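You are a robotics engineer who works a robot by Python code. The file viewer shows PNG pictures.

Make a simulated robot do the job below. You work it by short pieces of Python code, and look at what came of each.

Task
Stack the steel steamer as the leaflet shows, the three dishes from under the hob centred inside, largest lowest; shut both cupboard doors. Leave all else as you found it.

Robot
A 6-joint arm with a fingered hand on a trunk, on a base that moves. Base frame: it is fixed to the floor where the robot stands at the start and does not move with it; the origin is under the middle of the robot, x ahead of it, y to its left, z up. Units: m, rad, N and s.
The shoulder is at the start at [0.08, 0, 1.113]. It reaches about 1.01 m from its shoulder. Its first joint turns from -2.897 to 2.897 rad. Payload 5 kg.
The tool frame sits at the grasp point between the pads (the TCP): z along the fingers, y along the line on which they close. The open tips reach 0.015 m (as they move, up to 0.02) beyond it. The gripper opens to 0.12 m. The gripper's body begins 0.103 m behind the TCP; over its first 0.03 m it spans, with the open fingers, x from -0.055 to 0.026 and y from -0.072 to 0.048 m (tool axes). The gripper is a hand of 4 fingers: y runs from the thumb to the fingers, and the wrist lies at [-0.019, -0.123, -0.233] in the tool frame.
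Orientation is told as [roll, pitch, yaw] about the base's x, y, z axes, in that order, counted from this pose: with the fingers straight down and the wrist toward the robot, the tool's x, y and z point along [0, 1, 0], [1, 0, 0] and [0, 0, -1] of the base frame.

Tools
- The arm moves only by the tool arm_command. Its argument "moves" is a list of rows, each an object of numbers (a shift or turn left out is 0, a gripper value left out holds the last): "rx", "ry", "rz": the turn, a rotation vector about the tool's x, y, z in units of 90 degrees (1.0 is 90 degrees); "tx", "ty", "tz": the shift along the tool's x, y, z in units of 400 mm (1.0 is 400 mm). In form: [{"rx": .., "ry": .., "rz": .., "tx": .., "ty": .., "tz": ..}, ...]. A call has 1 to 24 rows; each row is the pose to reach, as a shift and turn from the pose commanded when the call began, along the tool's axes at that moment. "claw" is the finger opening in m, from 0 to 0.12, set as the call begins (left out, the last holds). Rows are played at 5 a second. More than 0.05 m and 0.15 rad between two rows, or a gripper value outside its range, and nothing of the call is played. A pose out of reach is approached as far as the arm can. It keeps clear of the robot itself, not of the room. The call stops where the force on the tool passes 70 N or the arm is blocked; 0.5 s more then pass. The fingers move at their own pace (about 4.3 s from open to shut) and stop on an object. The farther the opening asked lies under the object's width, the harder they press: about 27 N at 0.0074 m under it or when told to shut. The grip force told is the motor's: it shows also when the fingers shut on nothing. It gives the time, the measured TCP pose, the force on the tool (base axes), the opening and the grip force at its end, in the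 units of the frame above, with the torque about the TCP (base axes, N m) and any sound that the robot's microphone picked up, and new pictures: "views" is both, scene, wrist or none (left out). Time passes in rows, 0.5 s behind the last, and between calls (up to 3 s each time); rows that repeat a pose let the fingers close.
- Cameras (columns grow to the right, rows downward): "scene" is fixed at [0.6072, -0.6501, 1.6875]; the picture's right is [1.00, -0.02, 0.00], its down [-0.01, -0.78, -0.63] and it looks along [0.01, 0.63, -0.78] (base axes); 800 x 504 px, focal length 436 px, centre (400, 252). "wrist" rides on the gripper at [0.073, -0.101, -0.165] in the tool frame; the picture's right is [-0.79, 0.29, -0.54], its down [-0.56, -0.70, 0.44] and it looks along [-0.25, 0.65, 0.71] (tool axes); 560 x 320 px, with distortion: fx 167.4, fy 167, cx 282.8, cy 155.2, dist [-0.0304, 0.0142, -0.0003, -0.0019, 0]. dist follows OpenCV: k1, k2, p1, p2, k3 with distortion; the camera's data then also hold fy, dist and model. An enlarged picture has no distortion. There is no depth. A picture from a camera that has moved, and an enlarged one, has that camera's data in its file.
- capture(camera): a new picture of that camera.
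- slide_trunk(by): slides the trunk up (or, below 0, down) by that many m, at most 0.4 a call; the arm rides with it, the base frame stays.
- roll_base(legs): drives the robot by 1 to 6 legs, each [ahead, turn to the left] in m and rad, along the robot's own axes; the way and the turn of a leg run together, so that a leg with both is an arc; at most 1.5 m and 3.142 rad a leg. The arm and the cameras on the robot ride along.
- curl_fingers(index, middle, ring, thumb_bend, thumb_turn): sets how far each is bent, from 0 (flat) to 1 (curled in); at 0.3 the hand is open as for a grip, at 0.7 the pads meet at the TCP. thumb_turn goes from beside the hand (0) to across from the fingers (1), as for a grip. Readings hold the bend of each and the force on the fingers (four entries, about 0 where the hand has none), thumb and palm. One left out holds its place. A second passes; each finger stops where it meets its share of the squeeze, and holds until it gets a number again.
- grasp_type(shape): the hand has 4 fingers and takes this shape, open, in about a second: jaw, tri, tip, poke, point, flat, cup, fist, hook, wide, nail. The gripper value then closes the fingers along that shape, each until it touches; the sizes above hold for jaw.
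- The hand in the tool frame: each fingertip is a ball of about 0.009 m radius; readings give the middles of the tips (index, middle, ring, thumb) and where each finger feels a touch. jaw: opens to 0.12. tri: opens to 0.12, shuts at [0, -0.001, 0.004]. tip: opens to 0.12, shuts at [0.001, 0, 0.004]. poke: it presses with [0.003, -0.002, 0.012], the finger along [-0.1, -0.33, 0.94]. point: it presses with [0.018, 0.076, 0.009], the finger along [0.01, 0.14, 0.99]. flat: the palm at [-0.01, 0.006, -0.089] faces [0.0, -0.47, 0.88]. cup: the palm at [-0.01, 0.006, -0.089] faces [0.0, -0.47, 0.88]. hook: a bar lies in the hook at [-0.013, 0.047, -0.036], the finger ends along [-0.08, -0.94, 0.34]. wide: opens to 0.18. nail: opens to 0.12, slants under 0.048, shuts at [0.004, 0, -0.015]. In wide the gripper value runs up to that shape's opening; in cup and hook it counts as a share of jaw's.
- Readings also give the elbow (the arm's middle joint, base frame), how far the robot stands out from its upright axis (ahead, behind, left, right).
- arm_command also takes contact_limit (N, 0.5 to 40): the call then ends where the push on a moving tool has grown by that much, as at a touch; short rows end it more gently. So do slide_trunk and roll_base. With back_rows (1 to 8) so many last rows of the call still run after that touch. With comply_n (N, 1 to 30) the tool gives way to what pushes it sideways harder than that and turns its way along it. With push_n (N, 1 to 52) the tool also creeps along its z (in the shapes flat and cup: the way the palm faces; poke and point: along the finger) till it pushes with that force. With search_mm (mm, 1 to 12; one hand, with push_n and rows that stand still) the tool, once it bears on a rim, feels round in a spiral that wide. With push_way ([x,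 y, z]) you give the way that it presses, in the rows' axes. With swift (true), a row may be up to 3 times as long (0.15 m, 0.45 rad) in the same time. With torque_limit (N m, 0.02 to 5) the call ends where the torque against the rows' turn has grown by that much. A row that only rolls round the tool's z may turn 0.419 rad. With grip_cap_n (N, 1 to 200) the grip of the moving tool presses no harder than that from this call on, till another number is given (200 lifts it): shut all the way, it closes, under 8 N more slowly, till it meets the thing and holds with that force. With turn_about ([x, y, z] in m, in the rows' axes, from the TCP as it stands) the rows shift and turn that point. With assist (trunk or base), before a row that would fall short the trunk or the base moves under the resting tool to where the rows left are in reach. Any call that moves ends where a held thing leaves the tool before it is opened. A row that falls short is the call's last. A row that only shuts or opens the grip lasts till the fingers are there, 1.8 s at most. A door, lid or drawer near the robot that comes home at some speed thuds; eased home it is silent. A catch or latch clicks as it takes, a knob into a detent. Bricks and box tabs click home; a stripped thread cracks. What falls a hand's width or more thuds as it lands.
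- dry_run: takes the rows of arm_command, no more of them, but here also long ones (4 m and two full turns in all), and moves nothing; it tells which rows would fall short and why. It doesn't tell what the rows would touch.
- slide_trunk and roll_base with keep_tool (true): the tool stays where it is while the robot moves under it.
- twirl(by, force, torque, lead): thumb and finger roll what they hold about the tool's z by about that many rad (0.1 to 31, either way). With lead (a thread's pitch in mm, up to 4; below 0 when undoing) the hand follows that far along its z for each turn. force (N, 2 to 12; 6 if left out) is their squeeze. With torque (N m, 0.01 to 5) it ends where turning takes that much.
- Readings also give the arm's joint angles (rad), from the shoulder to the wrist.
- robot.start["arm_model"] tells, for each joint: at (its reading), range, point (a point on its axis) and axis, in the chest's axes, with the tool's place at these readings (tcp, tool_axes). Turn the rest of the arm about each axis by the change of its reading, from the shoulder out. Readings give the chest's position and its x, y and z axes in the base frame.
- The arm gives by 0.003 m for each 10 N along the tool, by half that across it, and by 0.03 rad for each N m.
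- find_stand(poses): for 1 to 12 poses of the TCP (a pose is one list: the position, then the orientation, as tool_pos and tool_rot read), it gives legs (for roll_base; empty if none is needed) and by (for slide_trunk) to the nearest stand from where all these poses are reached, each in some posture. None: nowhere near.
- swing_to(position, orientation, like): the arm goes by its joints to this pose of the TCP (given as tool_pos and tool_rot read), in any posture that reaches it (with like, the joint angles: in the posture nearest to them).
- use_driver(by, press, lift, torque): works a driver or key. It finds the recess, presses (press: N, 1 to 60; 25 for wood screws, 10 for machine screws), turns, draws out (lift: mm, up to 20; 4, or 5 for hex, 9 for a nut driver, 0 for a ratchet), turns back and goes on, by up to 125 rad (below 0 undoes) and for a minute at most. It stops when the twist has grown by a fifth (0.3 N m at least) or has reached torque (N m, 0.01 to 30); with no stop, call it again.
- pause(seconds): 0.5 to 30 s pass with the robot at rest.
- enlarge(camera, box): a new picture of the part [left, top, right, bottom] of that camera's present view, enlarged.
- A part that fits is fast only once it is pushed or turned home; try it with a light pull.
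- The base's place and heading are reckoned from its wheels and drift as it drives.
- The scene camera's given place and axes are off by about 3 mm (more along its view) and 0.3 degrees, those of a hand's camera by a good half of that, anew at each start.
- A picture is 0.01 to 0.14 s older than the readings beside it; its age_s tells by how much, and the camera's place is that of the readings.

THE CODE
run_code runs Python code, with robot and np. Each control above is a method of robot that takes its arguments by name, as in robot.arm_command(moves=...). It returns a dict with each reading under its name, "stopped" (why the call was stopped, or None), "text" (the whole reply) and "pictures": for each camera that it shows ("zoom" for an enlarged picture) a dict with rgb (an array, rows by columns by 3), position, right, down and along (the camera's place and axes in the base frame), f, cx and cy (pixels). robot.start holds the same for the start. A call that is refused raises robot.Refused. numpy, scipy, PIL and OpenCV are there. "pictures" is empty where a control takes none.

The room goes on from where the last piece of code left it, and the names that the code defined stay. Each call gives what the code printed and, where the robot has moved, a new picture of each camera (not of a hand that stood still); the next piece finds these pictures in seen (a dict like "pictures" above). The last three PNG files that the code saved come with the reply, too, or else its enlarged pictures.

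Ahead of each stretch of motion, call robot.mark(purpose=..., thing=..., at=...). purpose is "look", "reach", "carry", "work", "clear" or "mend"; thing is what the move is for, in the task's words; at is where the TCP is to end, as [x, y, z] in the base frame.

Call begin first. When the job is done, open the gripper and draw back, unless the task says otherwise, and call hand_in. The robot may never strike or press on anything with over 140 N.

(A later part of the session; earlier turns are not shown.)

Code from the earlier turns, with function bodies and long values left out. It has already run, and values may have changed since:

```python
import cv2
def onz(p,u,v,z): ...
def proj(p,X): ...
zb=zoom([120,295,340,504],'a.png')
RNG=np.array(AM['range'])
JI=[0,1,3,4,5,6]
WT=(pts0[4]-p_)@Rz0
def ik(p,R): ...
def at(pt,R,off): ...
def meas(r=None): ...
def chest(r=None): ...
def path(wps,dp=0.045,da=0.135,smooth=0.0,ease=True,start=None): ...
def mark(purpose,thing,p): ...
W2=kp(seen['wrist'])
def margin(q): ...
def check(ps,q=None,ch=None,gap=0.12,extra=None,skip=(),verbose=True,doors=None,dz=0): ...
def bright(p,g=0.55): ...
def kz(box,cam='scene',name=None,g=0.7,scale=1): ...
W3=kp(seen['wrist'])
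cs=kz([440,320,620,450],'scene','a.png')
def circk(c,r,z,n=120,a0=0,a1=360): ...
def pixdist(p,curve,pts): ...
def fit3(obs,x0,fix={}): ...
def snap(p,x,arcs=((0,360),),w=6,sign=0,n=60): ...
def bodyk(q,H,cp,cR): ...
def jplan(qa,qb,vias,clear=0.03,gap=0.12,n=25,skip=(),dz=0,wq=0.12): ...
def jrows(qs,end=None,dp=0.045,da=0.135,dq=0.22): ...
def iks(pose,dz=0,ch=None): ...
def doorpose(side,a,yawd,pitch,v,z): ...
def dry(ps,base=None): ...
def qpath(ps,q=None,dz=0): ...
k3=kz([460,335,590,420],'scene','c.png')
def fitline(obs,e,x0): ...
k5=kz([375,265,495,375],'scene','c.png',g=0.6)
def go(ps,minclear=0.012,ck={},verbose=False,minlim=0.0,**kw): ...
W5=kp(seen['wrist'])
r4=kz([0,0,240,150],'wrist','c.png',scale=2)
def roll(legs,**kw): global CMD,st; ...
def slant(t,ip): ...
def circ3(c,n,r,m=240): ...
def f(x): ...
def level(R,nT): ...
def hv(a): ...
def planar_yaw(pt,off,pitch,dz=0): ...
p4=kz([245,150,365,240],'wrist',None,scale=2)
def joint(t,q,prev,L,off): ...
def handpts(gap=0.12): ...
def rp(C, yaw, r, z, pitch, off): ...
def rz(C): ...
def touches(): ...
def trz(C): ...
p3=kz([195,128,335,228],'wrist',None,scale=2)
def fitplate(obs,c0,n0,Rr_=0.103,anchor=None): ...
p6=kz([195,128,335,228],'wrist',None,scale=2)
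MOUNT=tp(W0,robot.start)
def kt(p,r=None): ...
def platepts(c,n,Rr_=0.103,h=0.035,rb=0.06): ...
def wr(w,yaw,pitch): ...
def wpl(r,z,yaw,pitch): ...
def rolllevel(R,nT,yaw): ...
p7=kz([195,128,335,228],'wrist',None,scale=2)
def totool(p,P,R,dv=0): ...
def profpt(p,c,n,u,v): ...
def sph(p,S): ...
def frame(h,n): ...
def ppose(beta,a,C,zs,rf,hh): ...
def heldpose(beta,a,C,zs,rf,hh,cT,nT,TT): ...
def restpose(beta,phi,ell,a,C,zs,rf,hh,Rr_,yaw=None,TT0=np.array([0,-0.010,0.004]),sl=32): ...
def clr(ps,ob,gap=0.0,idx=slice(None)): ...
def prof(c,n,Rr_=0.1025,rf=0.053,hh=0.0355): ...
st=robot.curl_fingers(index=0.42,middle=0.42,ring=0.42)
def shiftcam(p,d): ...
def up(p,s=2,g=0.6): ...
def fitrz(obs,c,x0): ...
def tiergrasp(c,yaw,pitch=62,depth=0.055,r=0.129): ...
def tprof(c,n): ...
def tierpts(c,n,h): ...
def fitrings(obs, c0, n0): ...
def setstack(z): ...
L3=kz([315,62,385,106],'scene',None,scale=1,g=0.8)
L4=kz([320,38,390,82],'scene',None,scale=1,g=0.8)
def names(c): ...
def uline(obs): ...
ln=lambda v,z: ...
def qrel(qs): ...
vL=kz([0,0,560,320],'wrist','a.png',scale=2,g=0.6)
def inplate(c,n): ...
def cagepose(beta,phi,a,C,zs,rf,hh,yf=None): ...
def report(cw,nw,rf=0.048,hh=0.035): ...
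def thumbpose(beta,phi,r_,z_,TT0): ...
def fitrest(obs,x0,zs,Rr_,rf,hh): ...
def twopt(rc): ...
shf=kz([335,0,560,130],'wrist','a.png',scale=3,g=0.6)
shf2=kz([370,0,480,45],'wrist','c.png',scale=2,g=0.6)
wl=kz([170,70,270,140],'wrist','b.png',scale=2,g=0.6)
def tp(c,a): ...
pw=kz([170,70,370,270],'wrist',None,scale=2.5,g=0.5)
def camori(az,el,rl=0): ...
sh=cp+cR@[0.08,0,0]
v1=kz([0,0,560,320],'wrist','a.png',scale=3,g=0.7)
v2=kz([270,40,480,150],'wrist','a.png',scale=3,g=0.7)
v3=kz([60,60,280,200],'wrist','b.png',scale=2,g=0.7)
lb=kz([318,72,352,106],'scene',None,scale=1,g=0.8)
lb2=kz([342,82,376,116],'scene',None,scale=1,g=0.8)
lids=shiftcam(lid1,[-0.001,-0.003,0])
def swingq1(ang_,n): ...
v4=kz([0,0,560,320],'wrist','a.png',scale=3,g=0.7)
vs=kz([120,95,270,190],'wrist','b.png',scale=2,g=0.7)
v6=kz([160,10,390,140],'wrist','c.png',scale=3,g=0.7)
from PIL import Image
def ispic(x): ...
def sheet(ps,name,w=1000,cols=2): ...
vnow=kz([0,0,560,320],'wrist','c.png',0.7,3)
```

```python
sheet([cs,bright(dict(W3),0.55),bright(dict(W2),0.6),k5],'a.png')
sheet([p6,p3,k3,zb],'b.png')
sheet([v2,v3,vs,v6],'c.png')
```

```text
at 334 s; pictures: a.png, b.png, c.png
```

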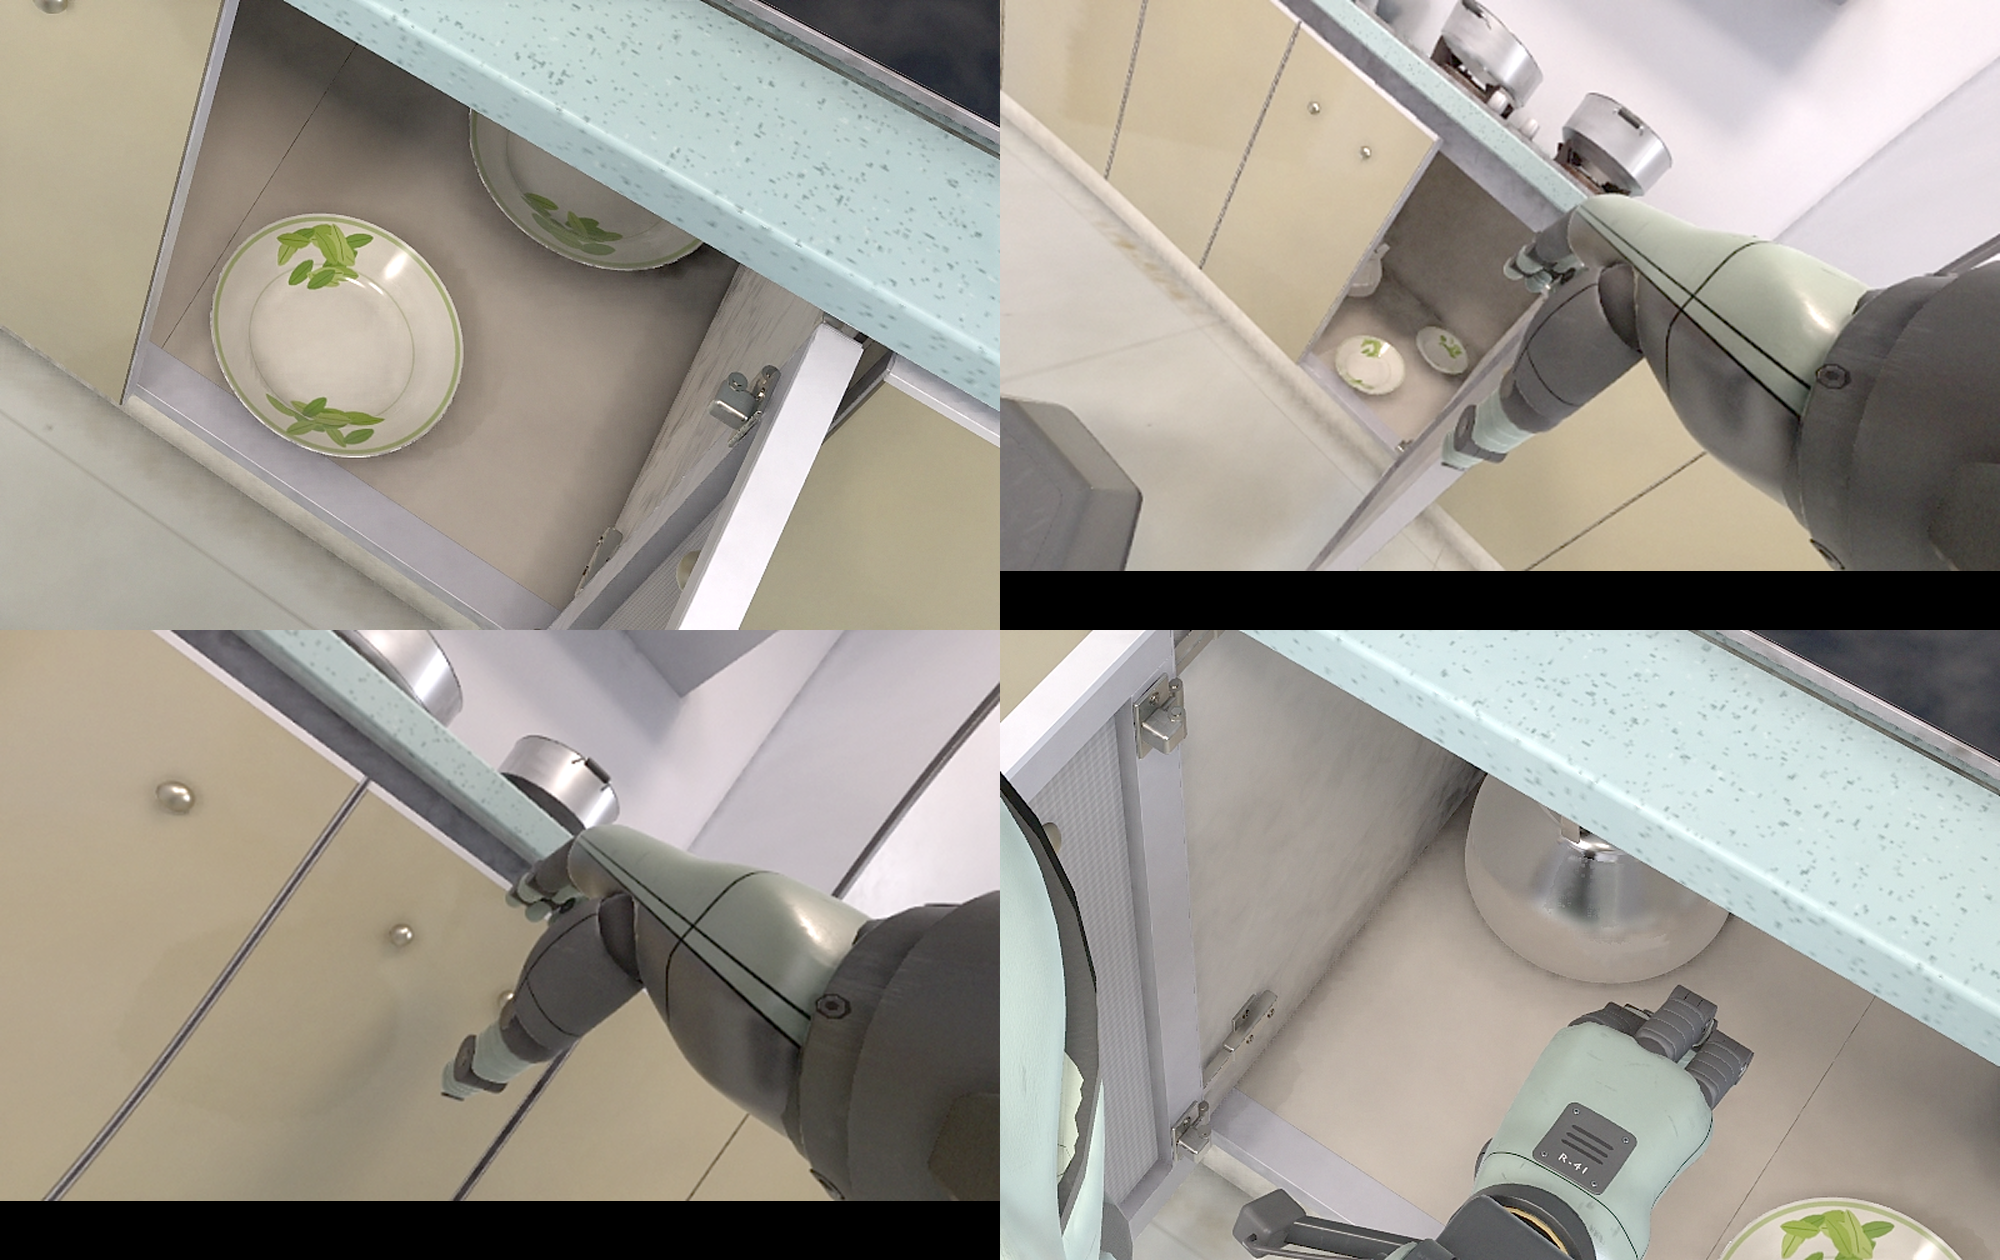

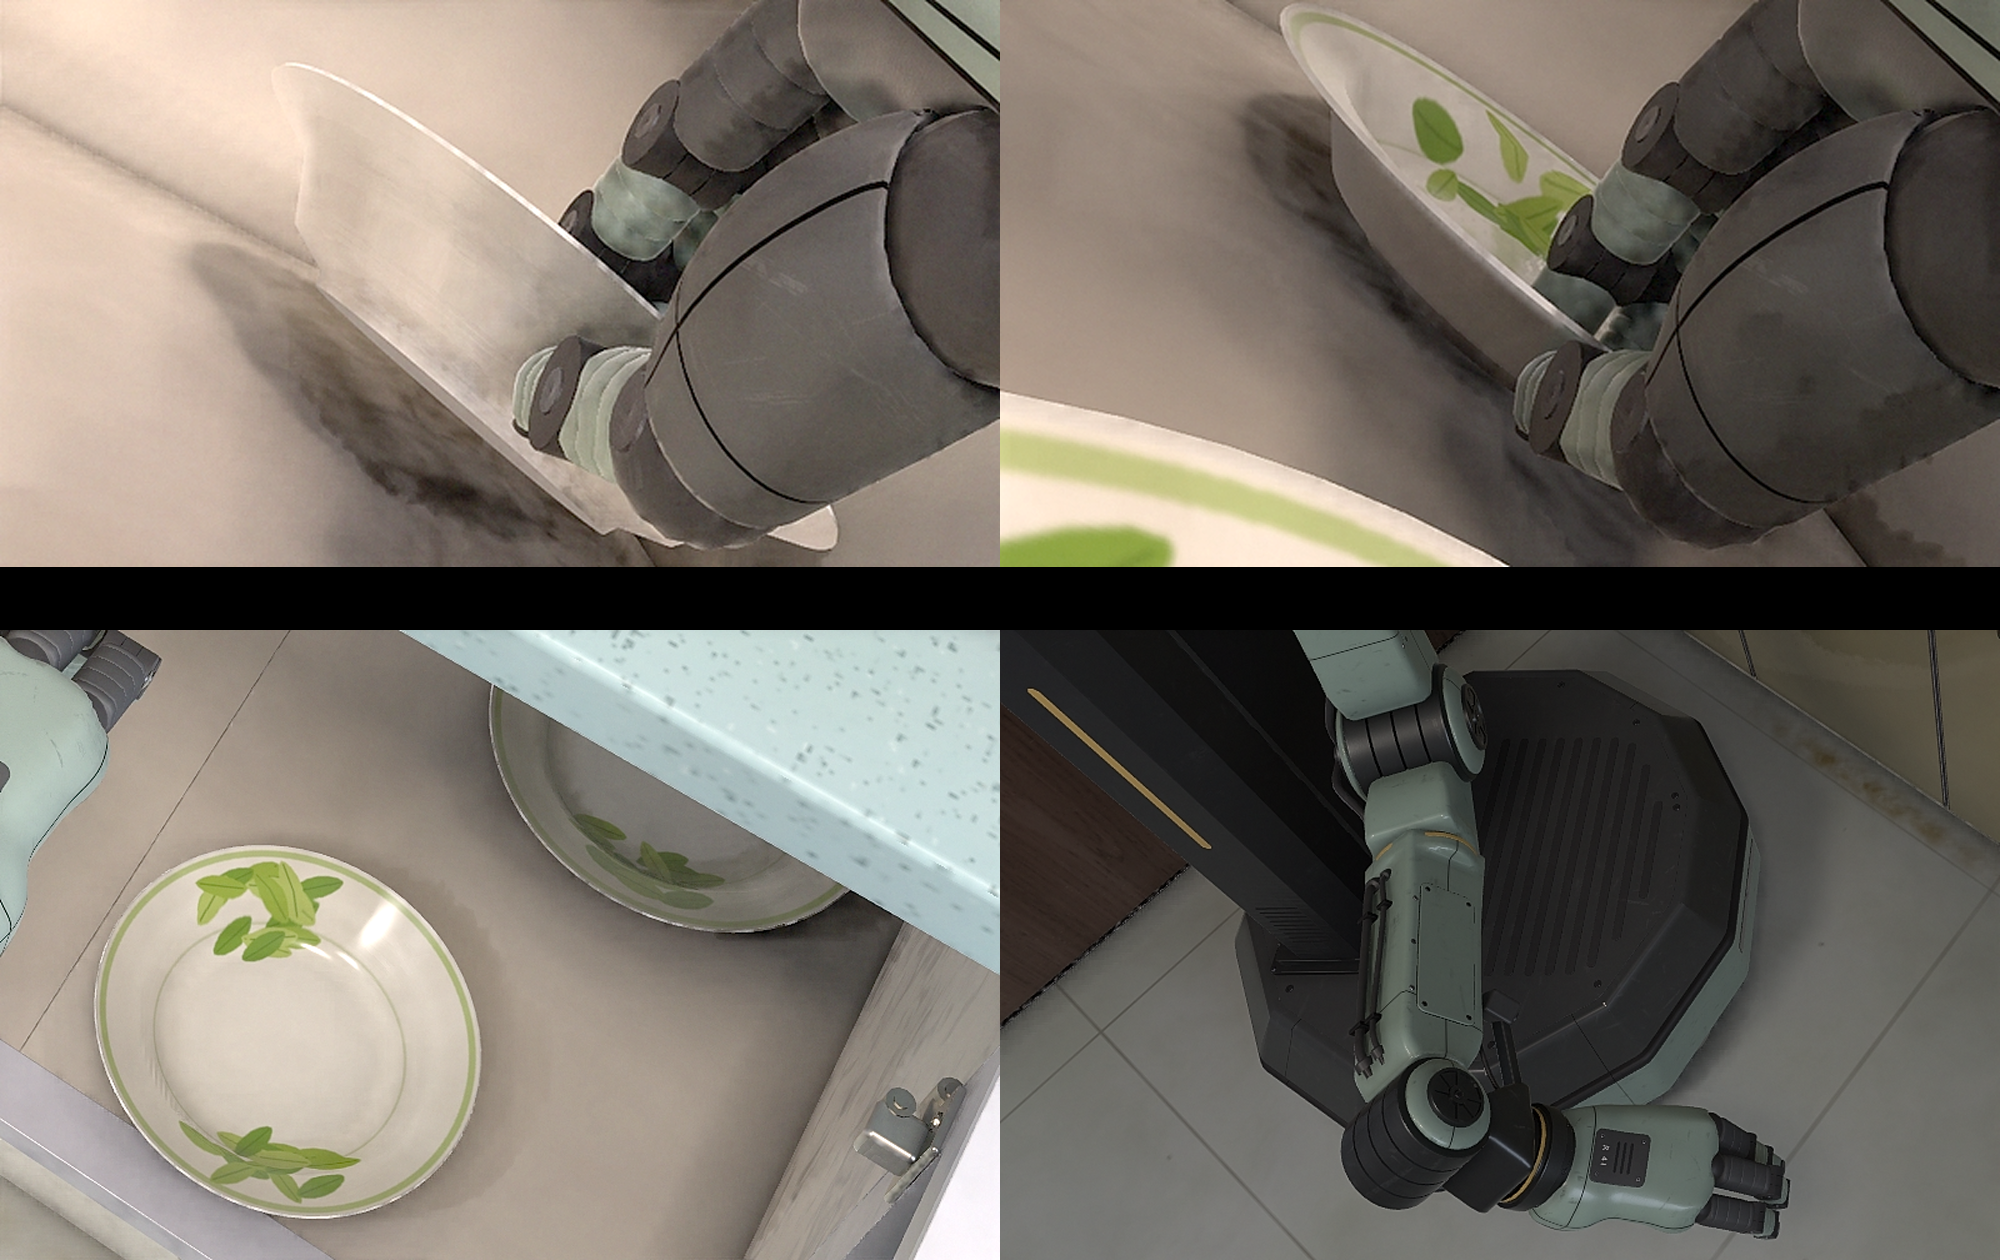

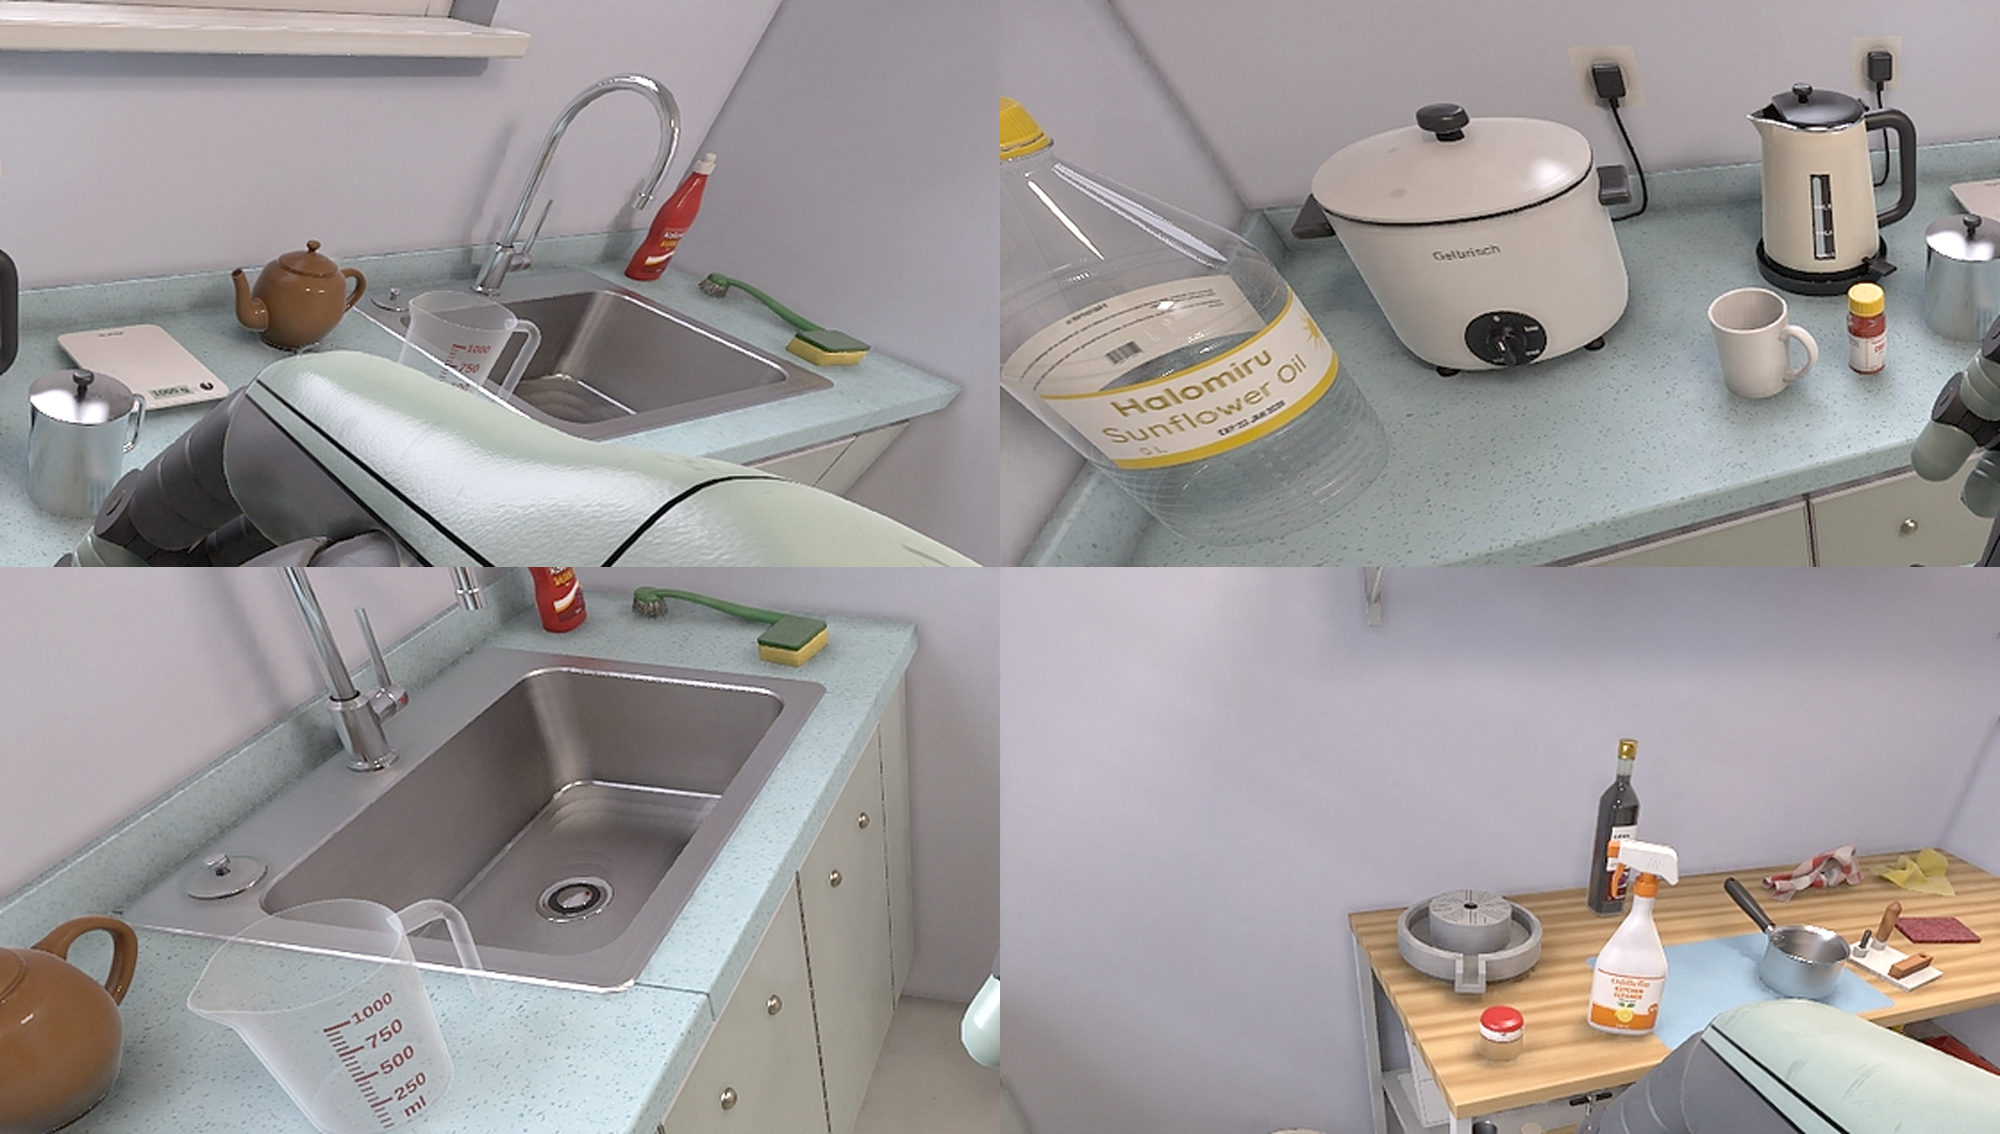

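```python
def enh(p,name,s=1.6,lo=1,hi=99.5):
    im=p['rgb'].astype(float);a_,b_=np.percentile(im,[lo,hi]);im=np.clip((im-a_)/(b_-a_),0,1)*255
    Image.fromarray(cv2.resize(im.astype(np.uint8),None,fx=s,fy=s,interpolation=cv2.INTER_CUBIC)).save(name)
enh(p3,'a.png');enh(p7,'b.png');enh(p4,'c.png')
print(prof)
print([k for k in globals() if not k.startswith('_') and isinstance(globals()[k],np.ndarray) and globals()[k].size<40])
```

```text
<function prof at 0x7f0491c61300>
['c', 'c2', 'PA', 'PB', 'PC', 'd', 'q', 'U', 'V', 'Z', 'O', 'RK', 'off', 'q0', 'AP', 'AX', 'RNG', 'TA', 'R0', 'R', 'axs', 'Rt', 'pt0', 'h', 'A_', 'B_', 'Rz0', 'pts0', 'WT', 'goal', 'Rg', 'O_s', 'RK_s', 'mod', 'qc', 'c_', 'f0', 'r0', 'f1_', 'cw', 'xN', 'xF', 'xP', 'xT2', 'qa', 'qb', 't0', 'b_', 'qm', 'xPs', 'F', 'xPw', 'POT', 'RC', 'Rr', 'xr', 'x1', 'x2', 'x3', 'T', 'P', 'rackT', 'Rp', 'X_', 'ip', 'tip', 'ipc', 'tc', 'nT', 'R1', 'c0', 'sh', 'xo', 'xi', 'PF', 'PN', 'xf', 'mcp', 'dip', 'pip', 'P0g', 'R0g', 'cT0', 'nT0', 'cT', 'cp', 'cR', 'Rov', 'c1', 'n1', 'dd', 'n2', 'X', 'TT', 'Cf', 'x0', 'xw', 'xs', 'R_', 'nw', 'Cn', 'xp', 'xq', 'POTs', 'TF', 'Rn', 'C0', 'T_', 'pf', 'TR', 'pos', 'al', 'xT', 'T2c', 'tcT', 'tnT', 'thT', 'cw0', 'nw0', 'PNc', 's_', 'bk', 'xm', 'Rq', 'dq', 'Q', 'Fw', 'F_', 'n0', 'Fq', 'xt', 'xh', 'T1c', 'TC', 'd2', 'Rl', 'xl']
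at 334 s; pictures: a.png, b.png, c.png
```

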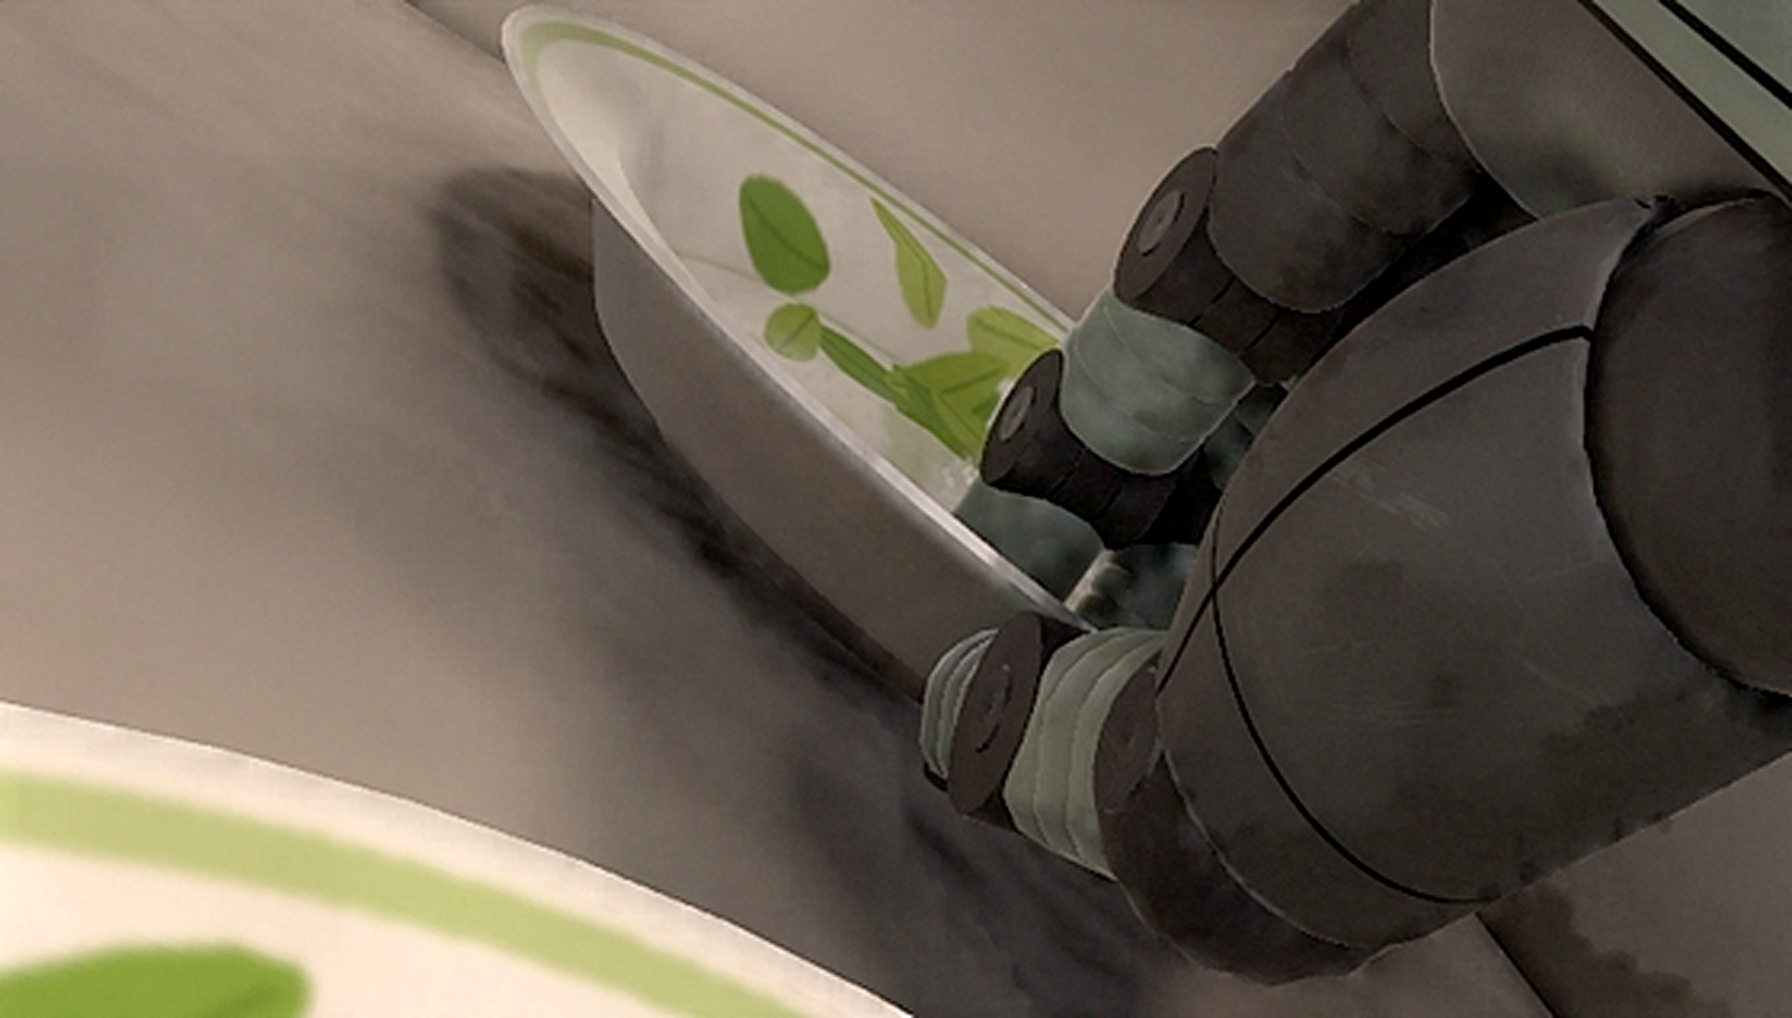

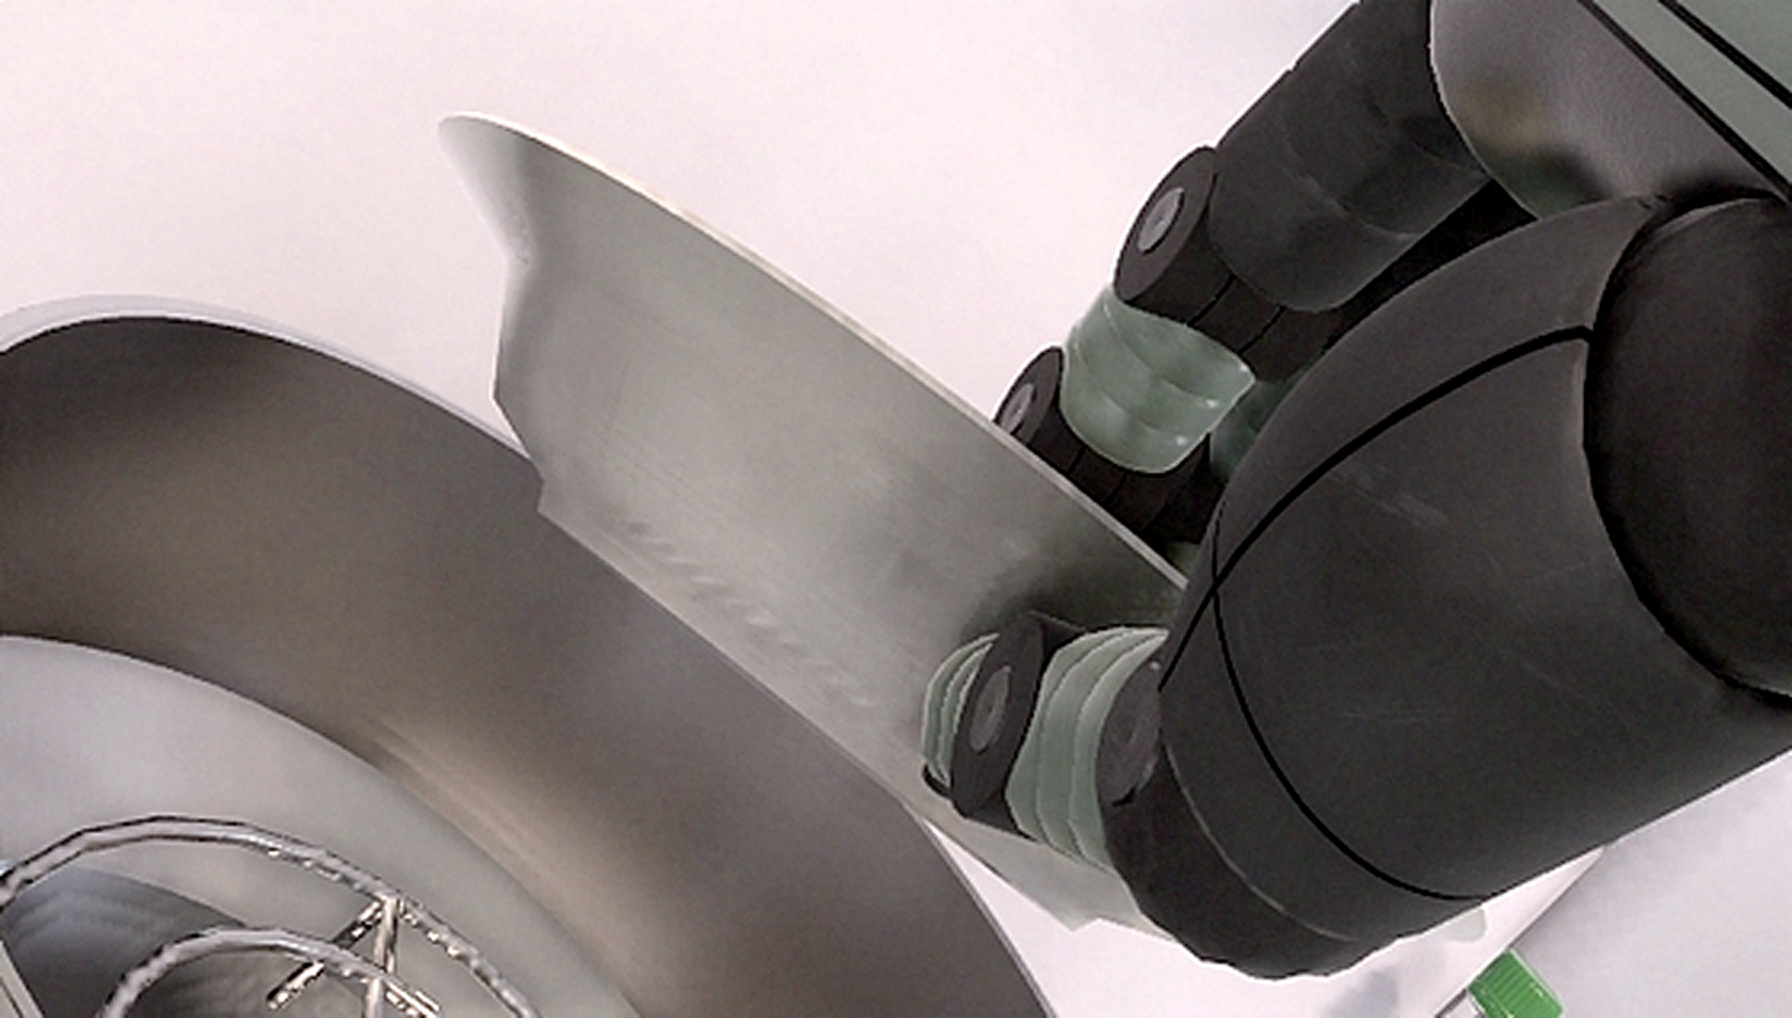

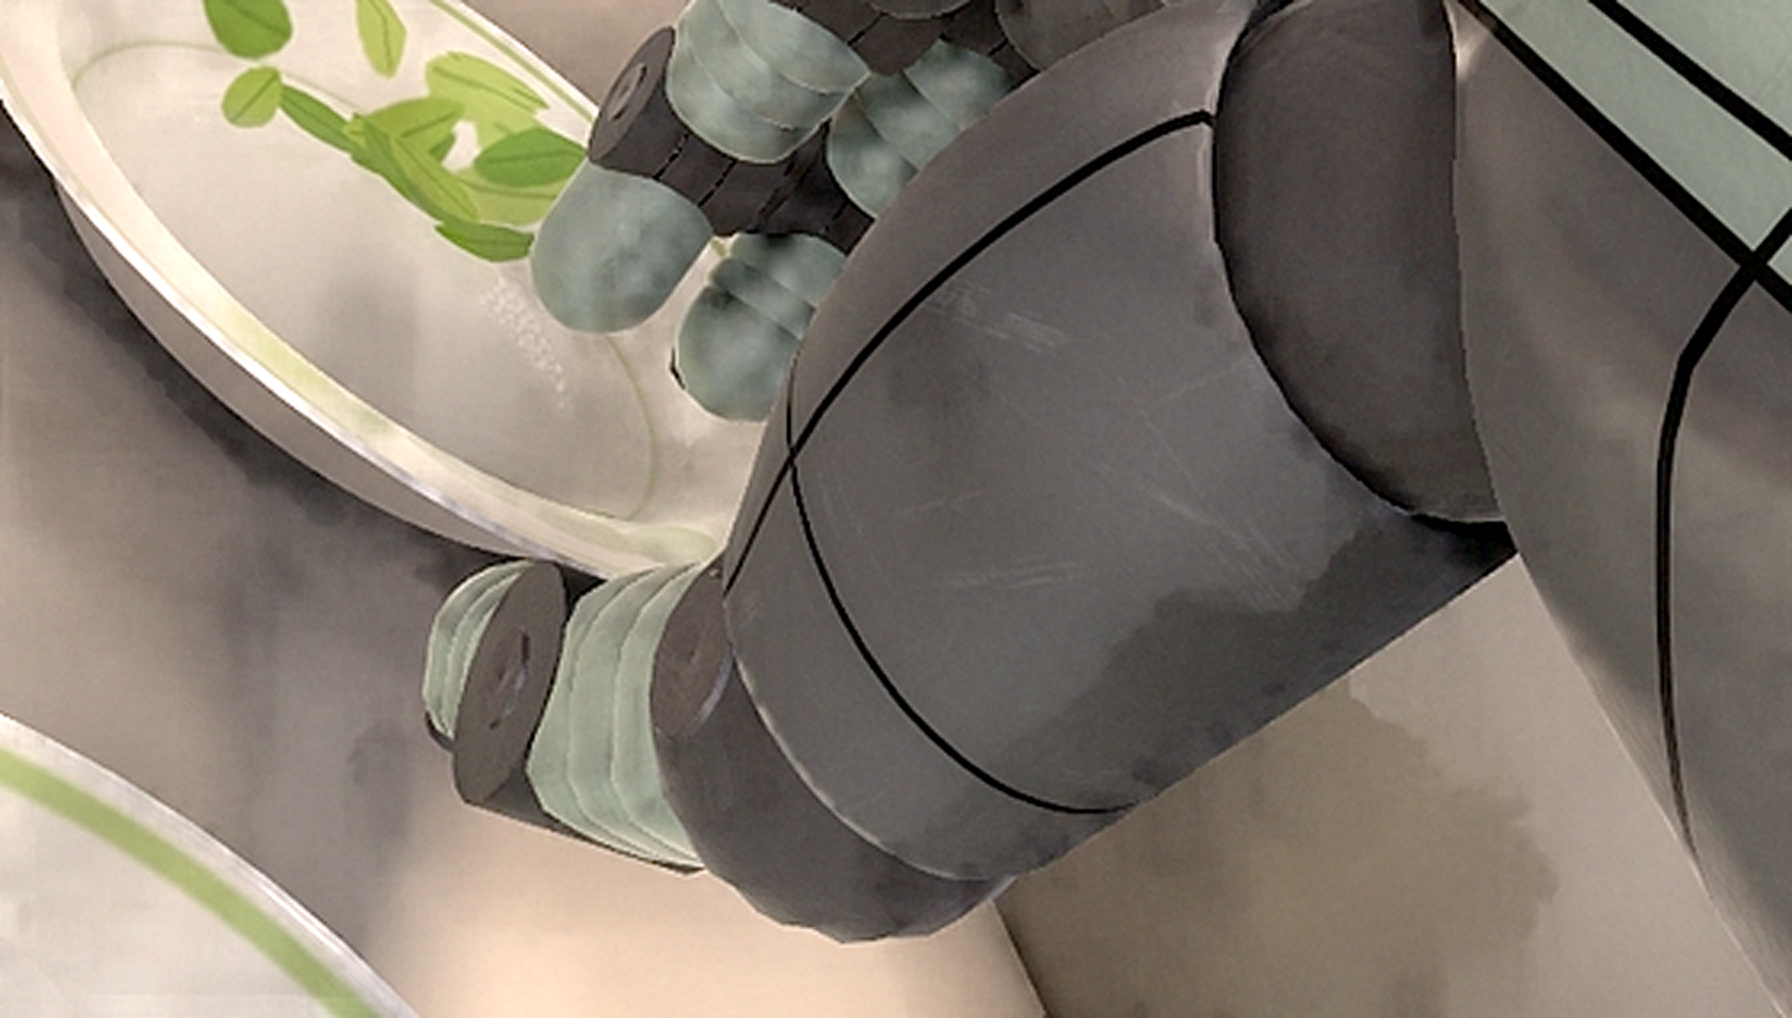

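```python
from matplotlib.path import Path as MP
```

```text
Traceback (most recent call last):
  File "code215", line 2, in <module>
    from matplotlib.path import Path as MP
ModuleNotFoundError: No module named 'matplotlib'
at 334 s; pictures: none, as the robot has not moved
```

```python
hpoly=np.array([(770,600),(800,490),(840,430),(875,390),(955,325),(1020,312),(1170,368),(1320,395),(1450,472),(1680,422),(1680,954),(1340,954),(1120,730),(1060,610),(920,700),(780,670)],np.int32)
HM=np.ones((954,1680),np.uint8);cv2.fillPoly(HM,[hpoly],0)
def camof(p,R):
    return dict(position=p+R@np.array(MOUNT['position']),right=R@MOUNT['right'],down=R@MOUNT['down'],along=R@MOUNT['along'],f=490,cx=840,cy=477)
def visible(p,R,X,mg=20):
    c=camof(p,R);uv=proj(c,X);dz=(X-c['position'])@c['along']
    ok=(dz>0)&(uv[:,0]>mg)&(uv[:,0]<1680-mg)&(uv[:,1]>mg)&(uv[:,1]<954-mg)
    o=np.zeros(len(X),bool);o[ok]=HM[uv[ok,1].astype(int),uv[ok,0].astype(int)]>0
    return o
TG=np.array([(u,v,z) for u in np.linspace(-1.1,0.35,8) for v in(-1.65,-2.1) for z in(0.05,0.5)]+[(u,-2.1,1.45) for u in(-1.0,-0.7)])
cp,cR=chest();qn=np.array(st['joint angles']);res=[]
for waz in(-25,-15,-5,5,15):
  for r_ in(0.35,0.45,0.55):
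    for z_ in(0.85,0.95):
      w=np.r_[sh[:2],z_]+hv(waz)*r_
      for az in range(-190,-119,10):
        for el in(-60,-50,-40,-30,-20):
          for rl in(-60,-40,-20,0,20,40,60,90,120,150,180):
            R_=camori(az,el,rl);P_,_=at(w,R_,WT)
            sols=[s for s in ik(cR.T@(P_-cp),cR.T@R_) if margin(s)>0.05 and s[0]<2.05]
            if not sols: continue
            s=min(sols,key=lambda s:np.abs(s-qn).sum())
            res.append((visible(P_,R_,TG).mean(),np.abs(s-qn).sum(),waz,r_,z_,az,el,rl,np.round(s[JI],2),np.round(P_,2)))
res.sort(key=lambda x:-x[0]+0.05*x[1])
for x in res[:15]: print(x)
```

```text
(np.float64(0.9411764705882353), np.float64(1.8486441636740136), -25, 0.45, 0.95, -150, -40, -20, array([ 1.98,  0.18,  1.41, -0.87, -1.78,  2.21]), array([ 0.33, -0.87,  0.76]))
(np.float64(0.9411764705882353), np.float64(1.9815733994997398), -15, 0.45, 0.95, -150, -40, -20, array([ 1.8 ,  0.18,  1.41, -0.84, -1.91,  2.33]), array([ 0.35, -0.8 ,  0.76]))
(np.float64(0.9411764705882353), np.float64(2.0528980046054284), -25, 0.45, 0.95, -140, -50, -20, array([ 1.98,  0.18,  1.41, -0.72, -1.59,  2.15]), array([ 0.38, -0.86,  0.74]))
(np.float64(0.9411764705882353), np.float64(2.077964508176444), -25, 0.45, 0.95, -150, -50, -20, array([ 1.98,  0.18,  1.41, -0.71, -1.71,  2.28]), array([ 0.36, -0.85,  0.74]))
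(np.float64(0.9117647058823529), np.float64(1.4941589676639928), -25, 0.45, 0.95, -150, -20, -40, array([ 1.98,  0.18,  1.41, -1.1 , -1.88,  1.72]), array([ 0.28, -0.87,  0.8 ]))
(np.float64(0.9411764705882353), np.float64(2.090127528162072), -25, 0.55, 0.95, -160, -30, -20, array([ 1.98,  0.47,  0.98, -0.96, -1.9 ,  2.35]), array([ 0.36, -0.9 ,  0.79]))
(np.float64(0.9411764705882353), np.float64(2.1245978027387755), -25, 0.45, 0.95, -160, -50, -20, array([ 1.98,  0.18,  1.41, -0.69, -1.82,  2.42]), array([ 0.33, -0.84,  0.74]))
(np.float64(0.9411764705882353), np.float64(2.1731566299209284), -25, 0.55, 0.95, -160, -40, -20, array([ 1.98,  0.47,  0.98, -0.81, -1.81,  2.44]), array([ 0.39, -0.89,  0.76]))
(np.float64(0.9411764705882353), np.float64(2.2006230302136003), -25, 0.35, 0.95, -150, -40, -20, array([ 1.98, -0.07,  1.7 , -0.87, -1.8 ,  2.18]), array([ 0.23, -0.83,  0.76]))
(np.float64(0.9411764705882353), np.float64(2.210782111037836), -25, 0.45, 0.95, -150, -40, 0, array([ 1.98,  0.18,  1.41, -0.95, -1.82,  2.53]), array([ 0.31, -0.89,  0.79]))
(np.float64(0.9411764705882353), np.float64(2.252595093417486), -15, 0.45, 0.95, -140, -50, -20, array([ 1.8 ,  0.18,  1.41, -0.71, -1.71,  2.28]), array([ 0.41, -0.79,  0.74]))
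(np.float64(0.9411764705882353), np.float64(2.2621519534455246), -25, 0.45, 0.95, -140, -50, 0, array([ 1.98,  0.18,  1.41, -0.81, -1.63,  2.48]), array([ 0.37, -0.88,  0.76]))
(np.float64(0.9411764705882353), np.float64(2.2641753808181537), -25, 0.35, 0.95, -150, -20, -20, array([ 1.98, -0.07,  1.7 , -1.21, -1.89,  1.99]), array([ 0.19, -0.85,  0.83]))
(np.float64(0.9411764705882353), np.float64(2.2703343324738525), -25, 0.45, 0.95, -130, -50, 0, array([ 1.98,  0.18,  1.41, -0.8 , -1.5 ,  2.36]), array([ 0.4 , -0.89,  0.76]))
(np.float64(0.9411764705882353), np.float64(2.271343882346264), -25, 0.45, 0.95, -150, -50, 0, array([ 1.98,  0.18,  1.41, -0.79, -1.75,  2.61]), array([ 0.34, -0.87,  0.76]))
at 334 s; pictures: none, as the robot has not moved
```

```python
CMD=meas()
Lk4=at(np.r_[sh[:2],0.95]+hv(-25)*0.45,camori(-150,-30,-25),WT)
ps=path([Lk4])
mark('look','the third dish (blue bowl)',Lk4[0])
go(ps,ck=dict(gap=0.03),minlim=0.02)
v7=kz([0,0,560,320],'wrist','a.png',0.65,3)
```

```text
rows 13 clear 0.140 lim 0.08 step 0.09 every row is in reach
t 337.2 stop: None | p [ 0.3007 -0.8804  0.7849] err mm [ 0.1 -1.5 -1.1] deg [-0.19 -0.24 -0.01] F [-0.2 -0.1  0.3] T [ 0.03 -0.02  0.02] gap 0.0289 grip 0.1 ff [0.0, 0.1, 0.0, 0.0, 0.0, 0.0] q [1.976, 0.175, 0.0, 1.41, -1.007, -1.824, 2.053] chest z 1.3776
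   > joints allow a turn about the tool's z of: [0.524, -1.396]
at 337 s; pictures: scene, wrist, a.png
```

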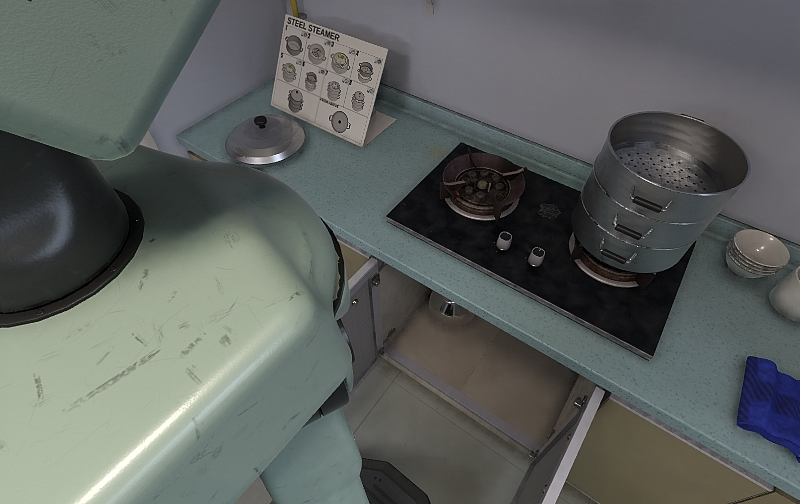

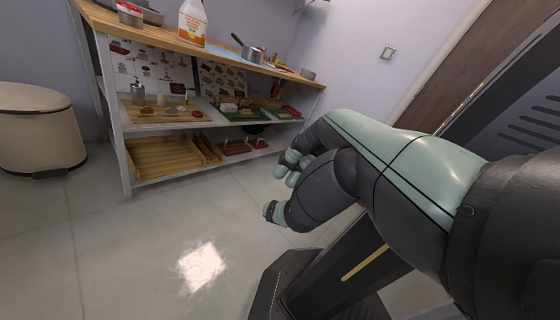

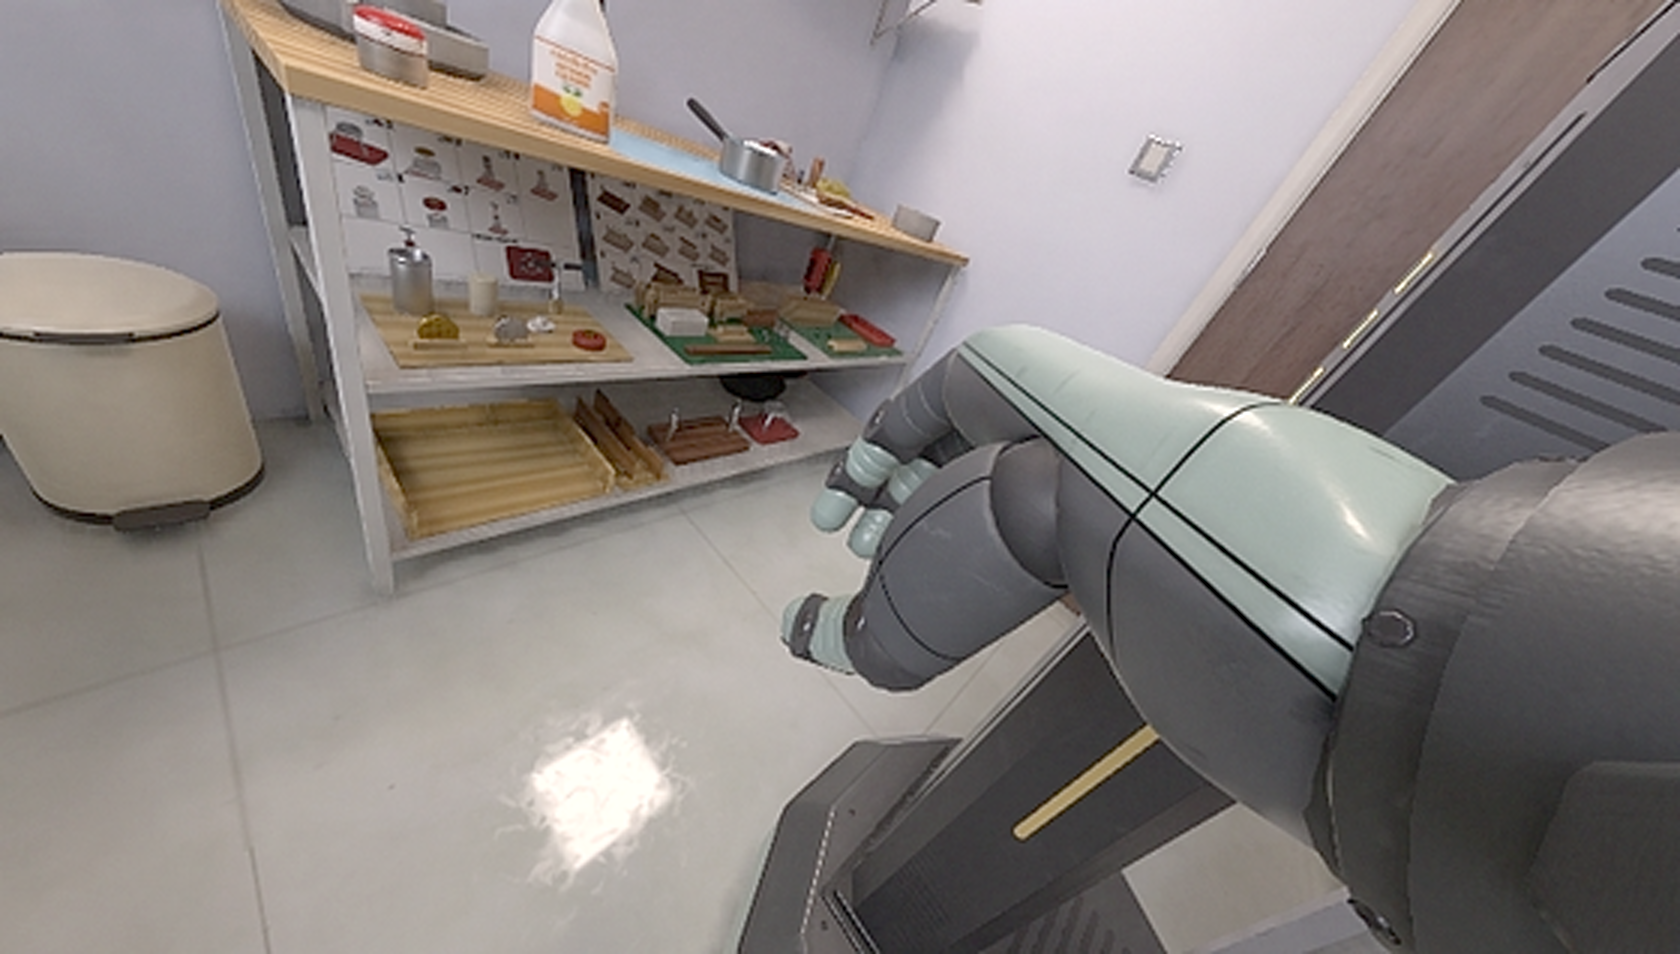

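```python
v8=kz([95,35,235,135],'wrist','a.png',0.6,3)
v9=kz([195,60,325,160],'wrist','b.png',0.55,3)
v10=kz([270,0,370,50],'wrist','c.png',0.7,2)
```

```text
at 337 s; pictures: a.png, b.png, c.png
```

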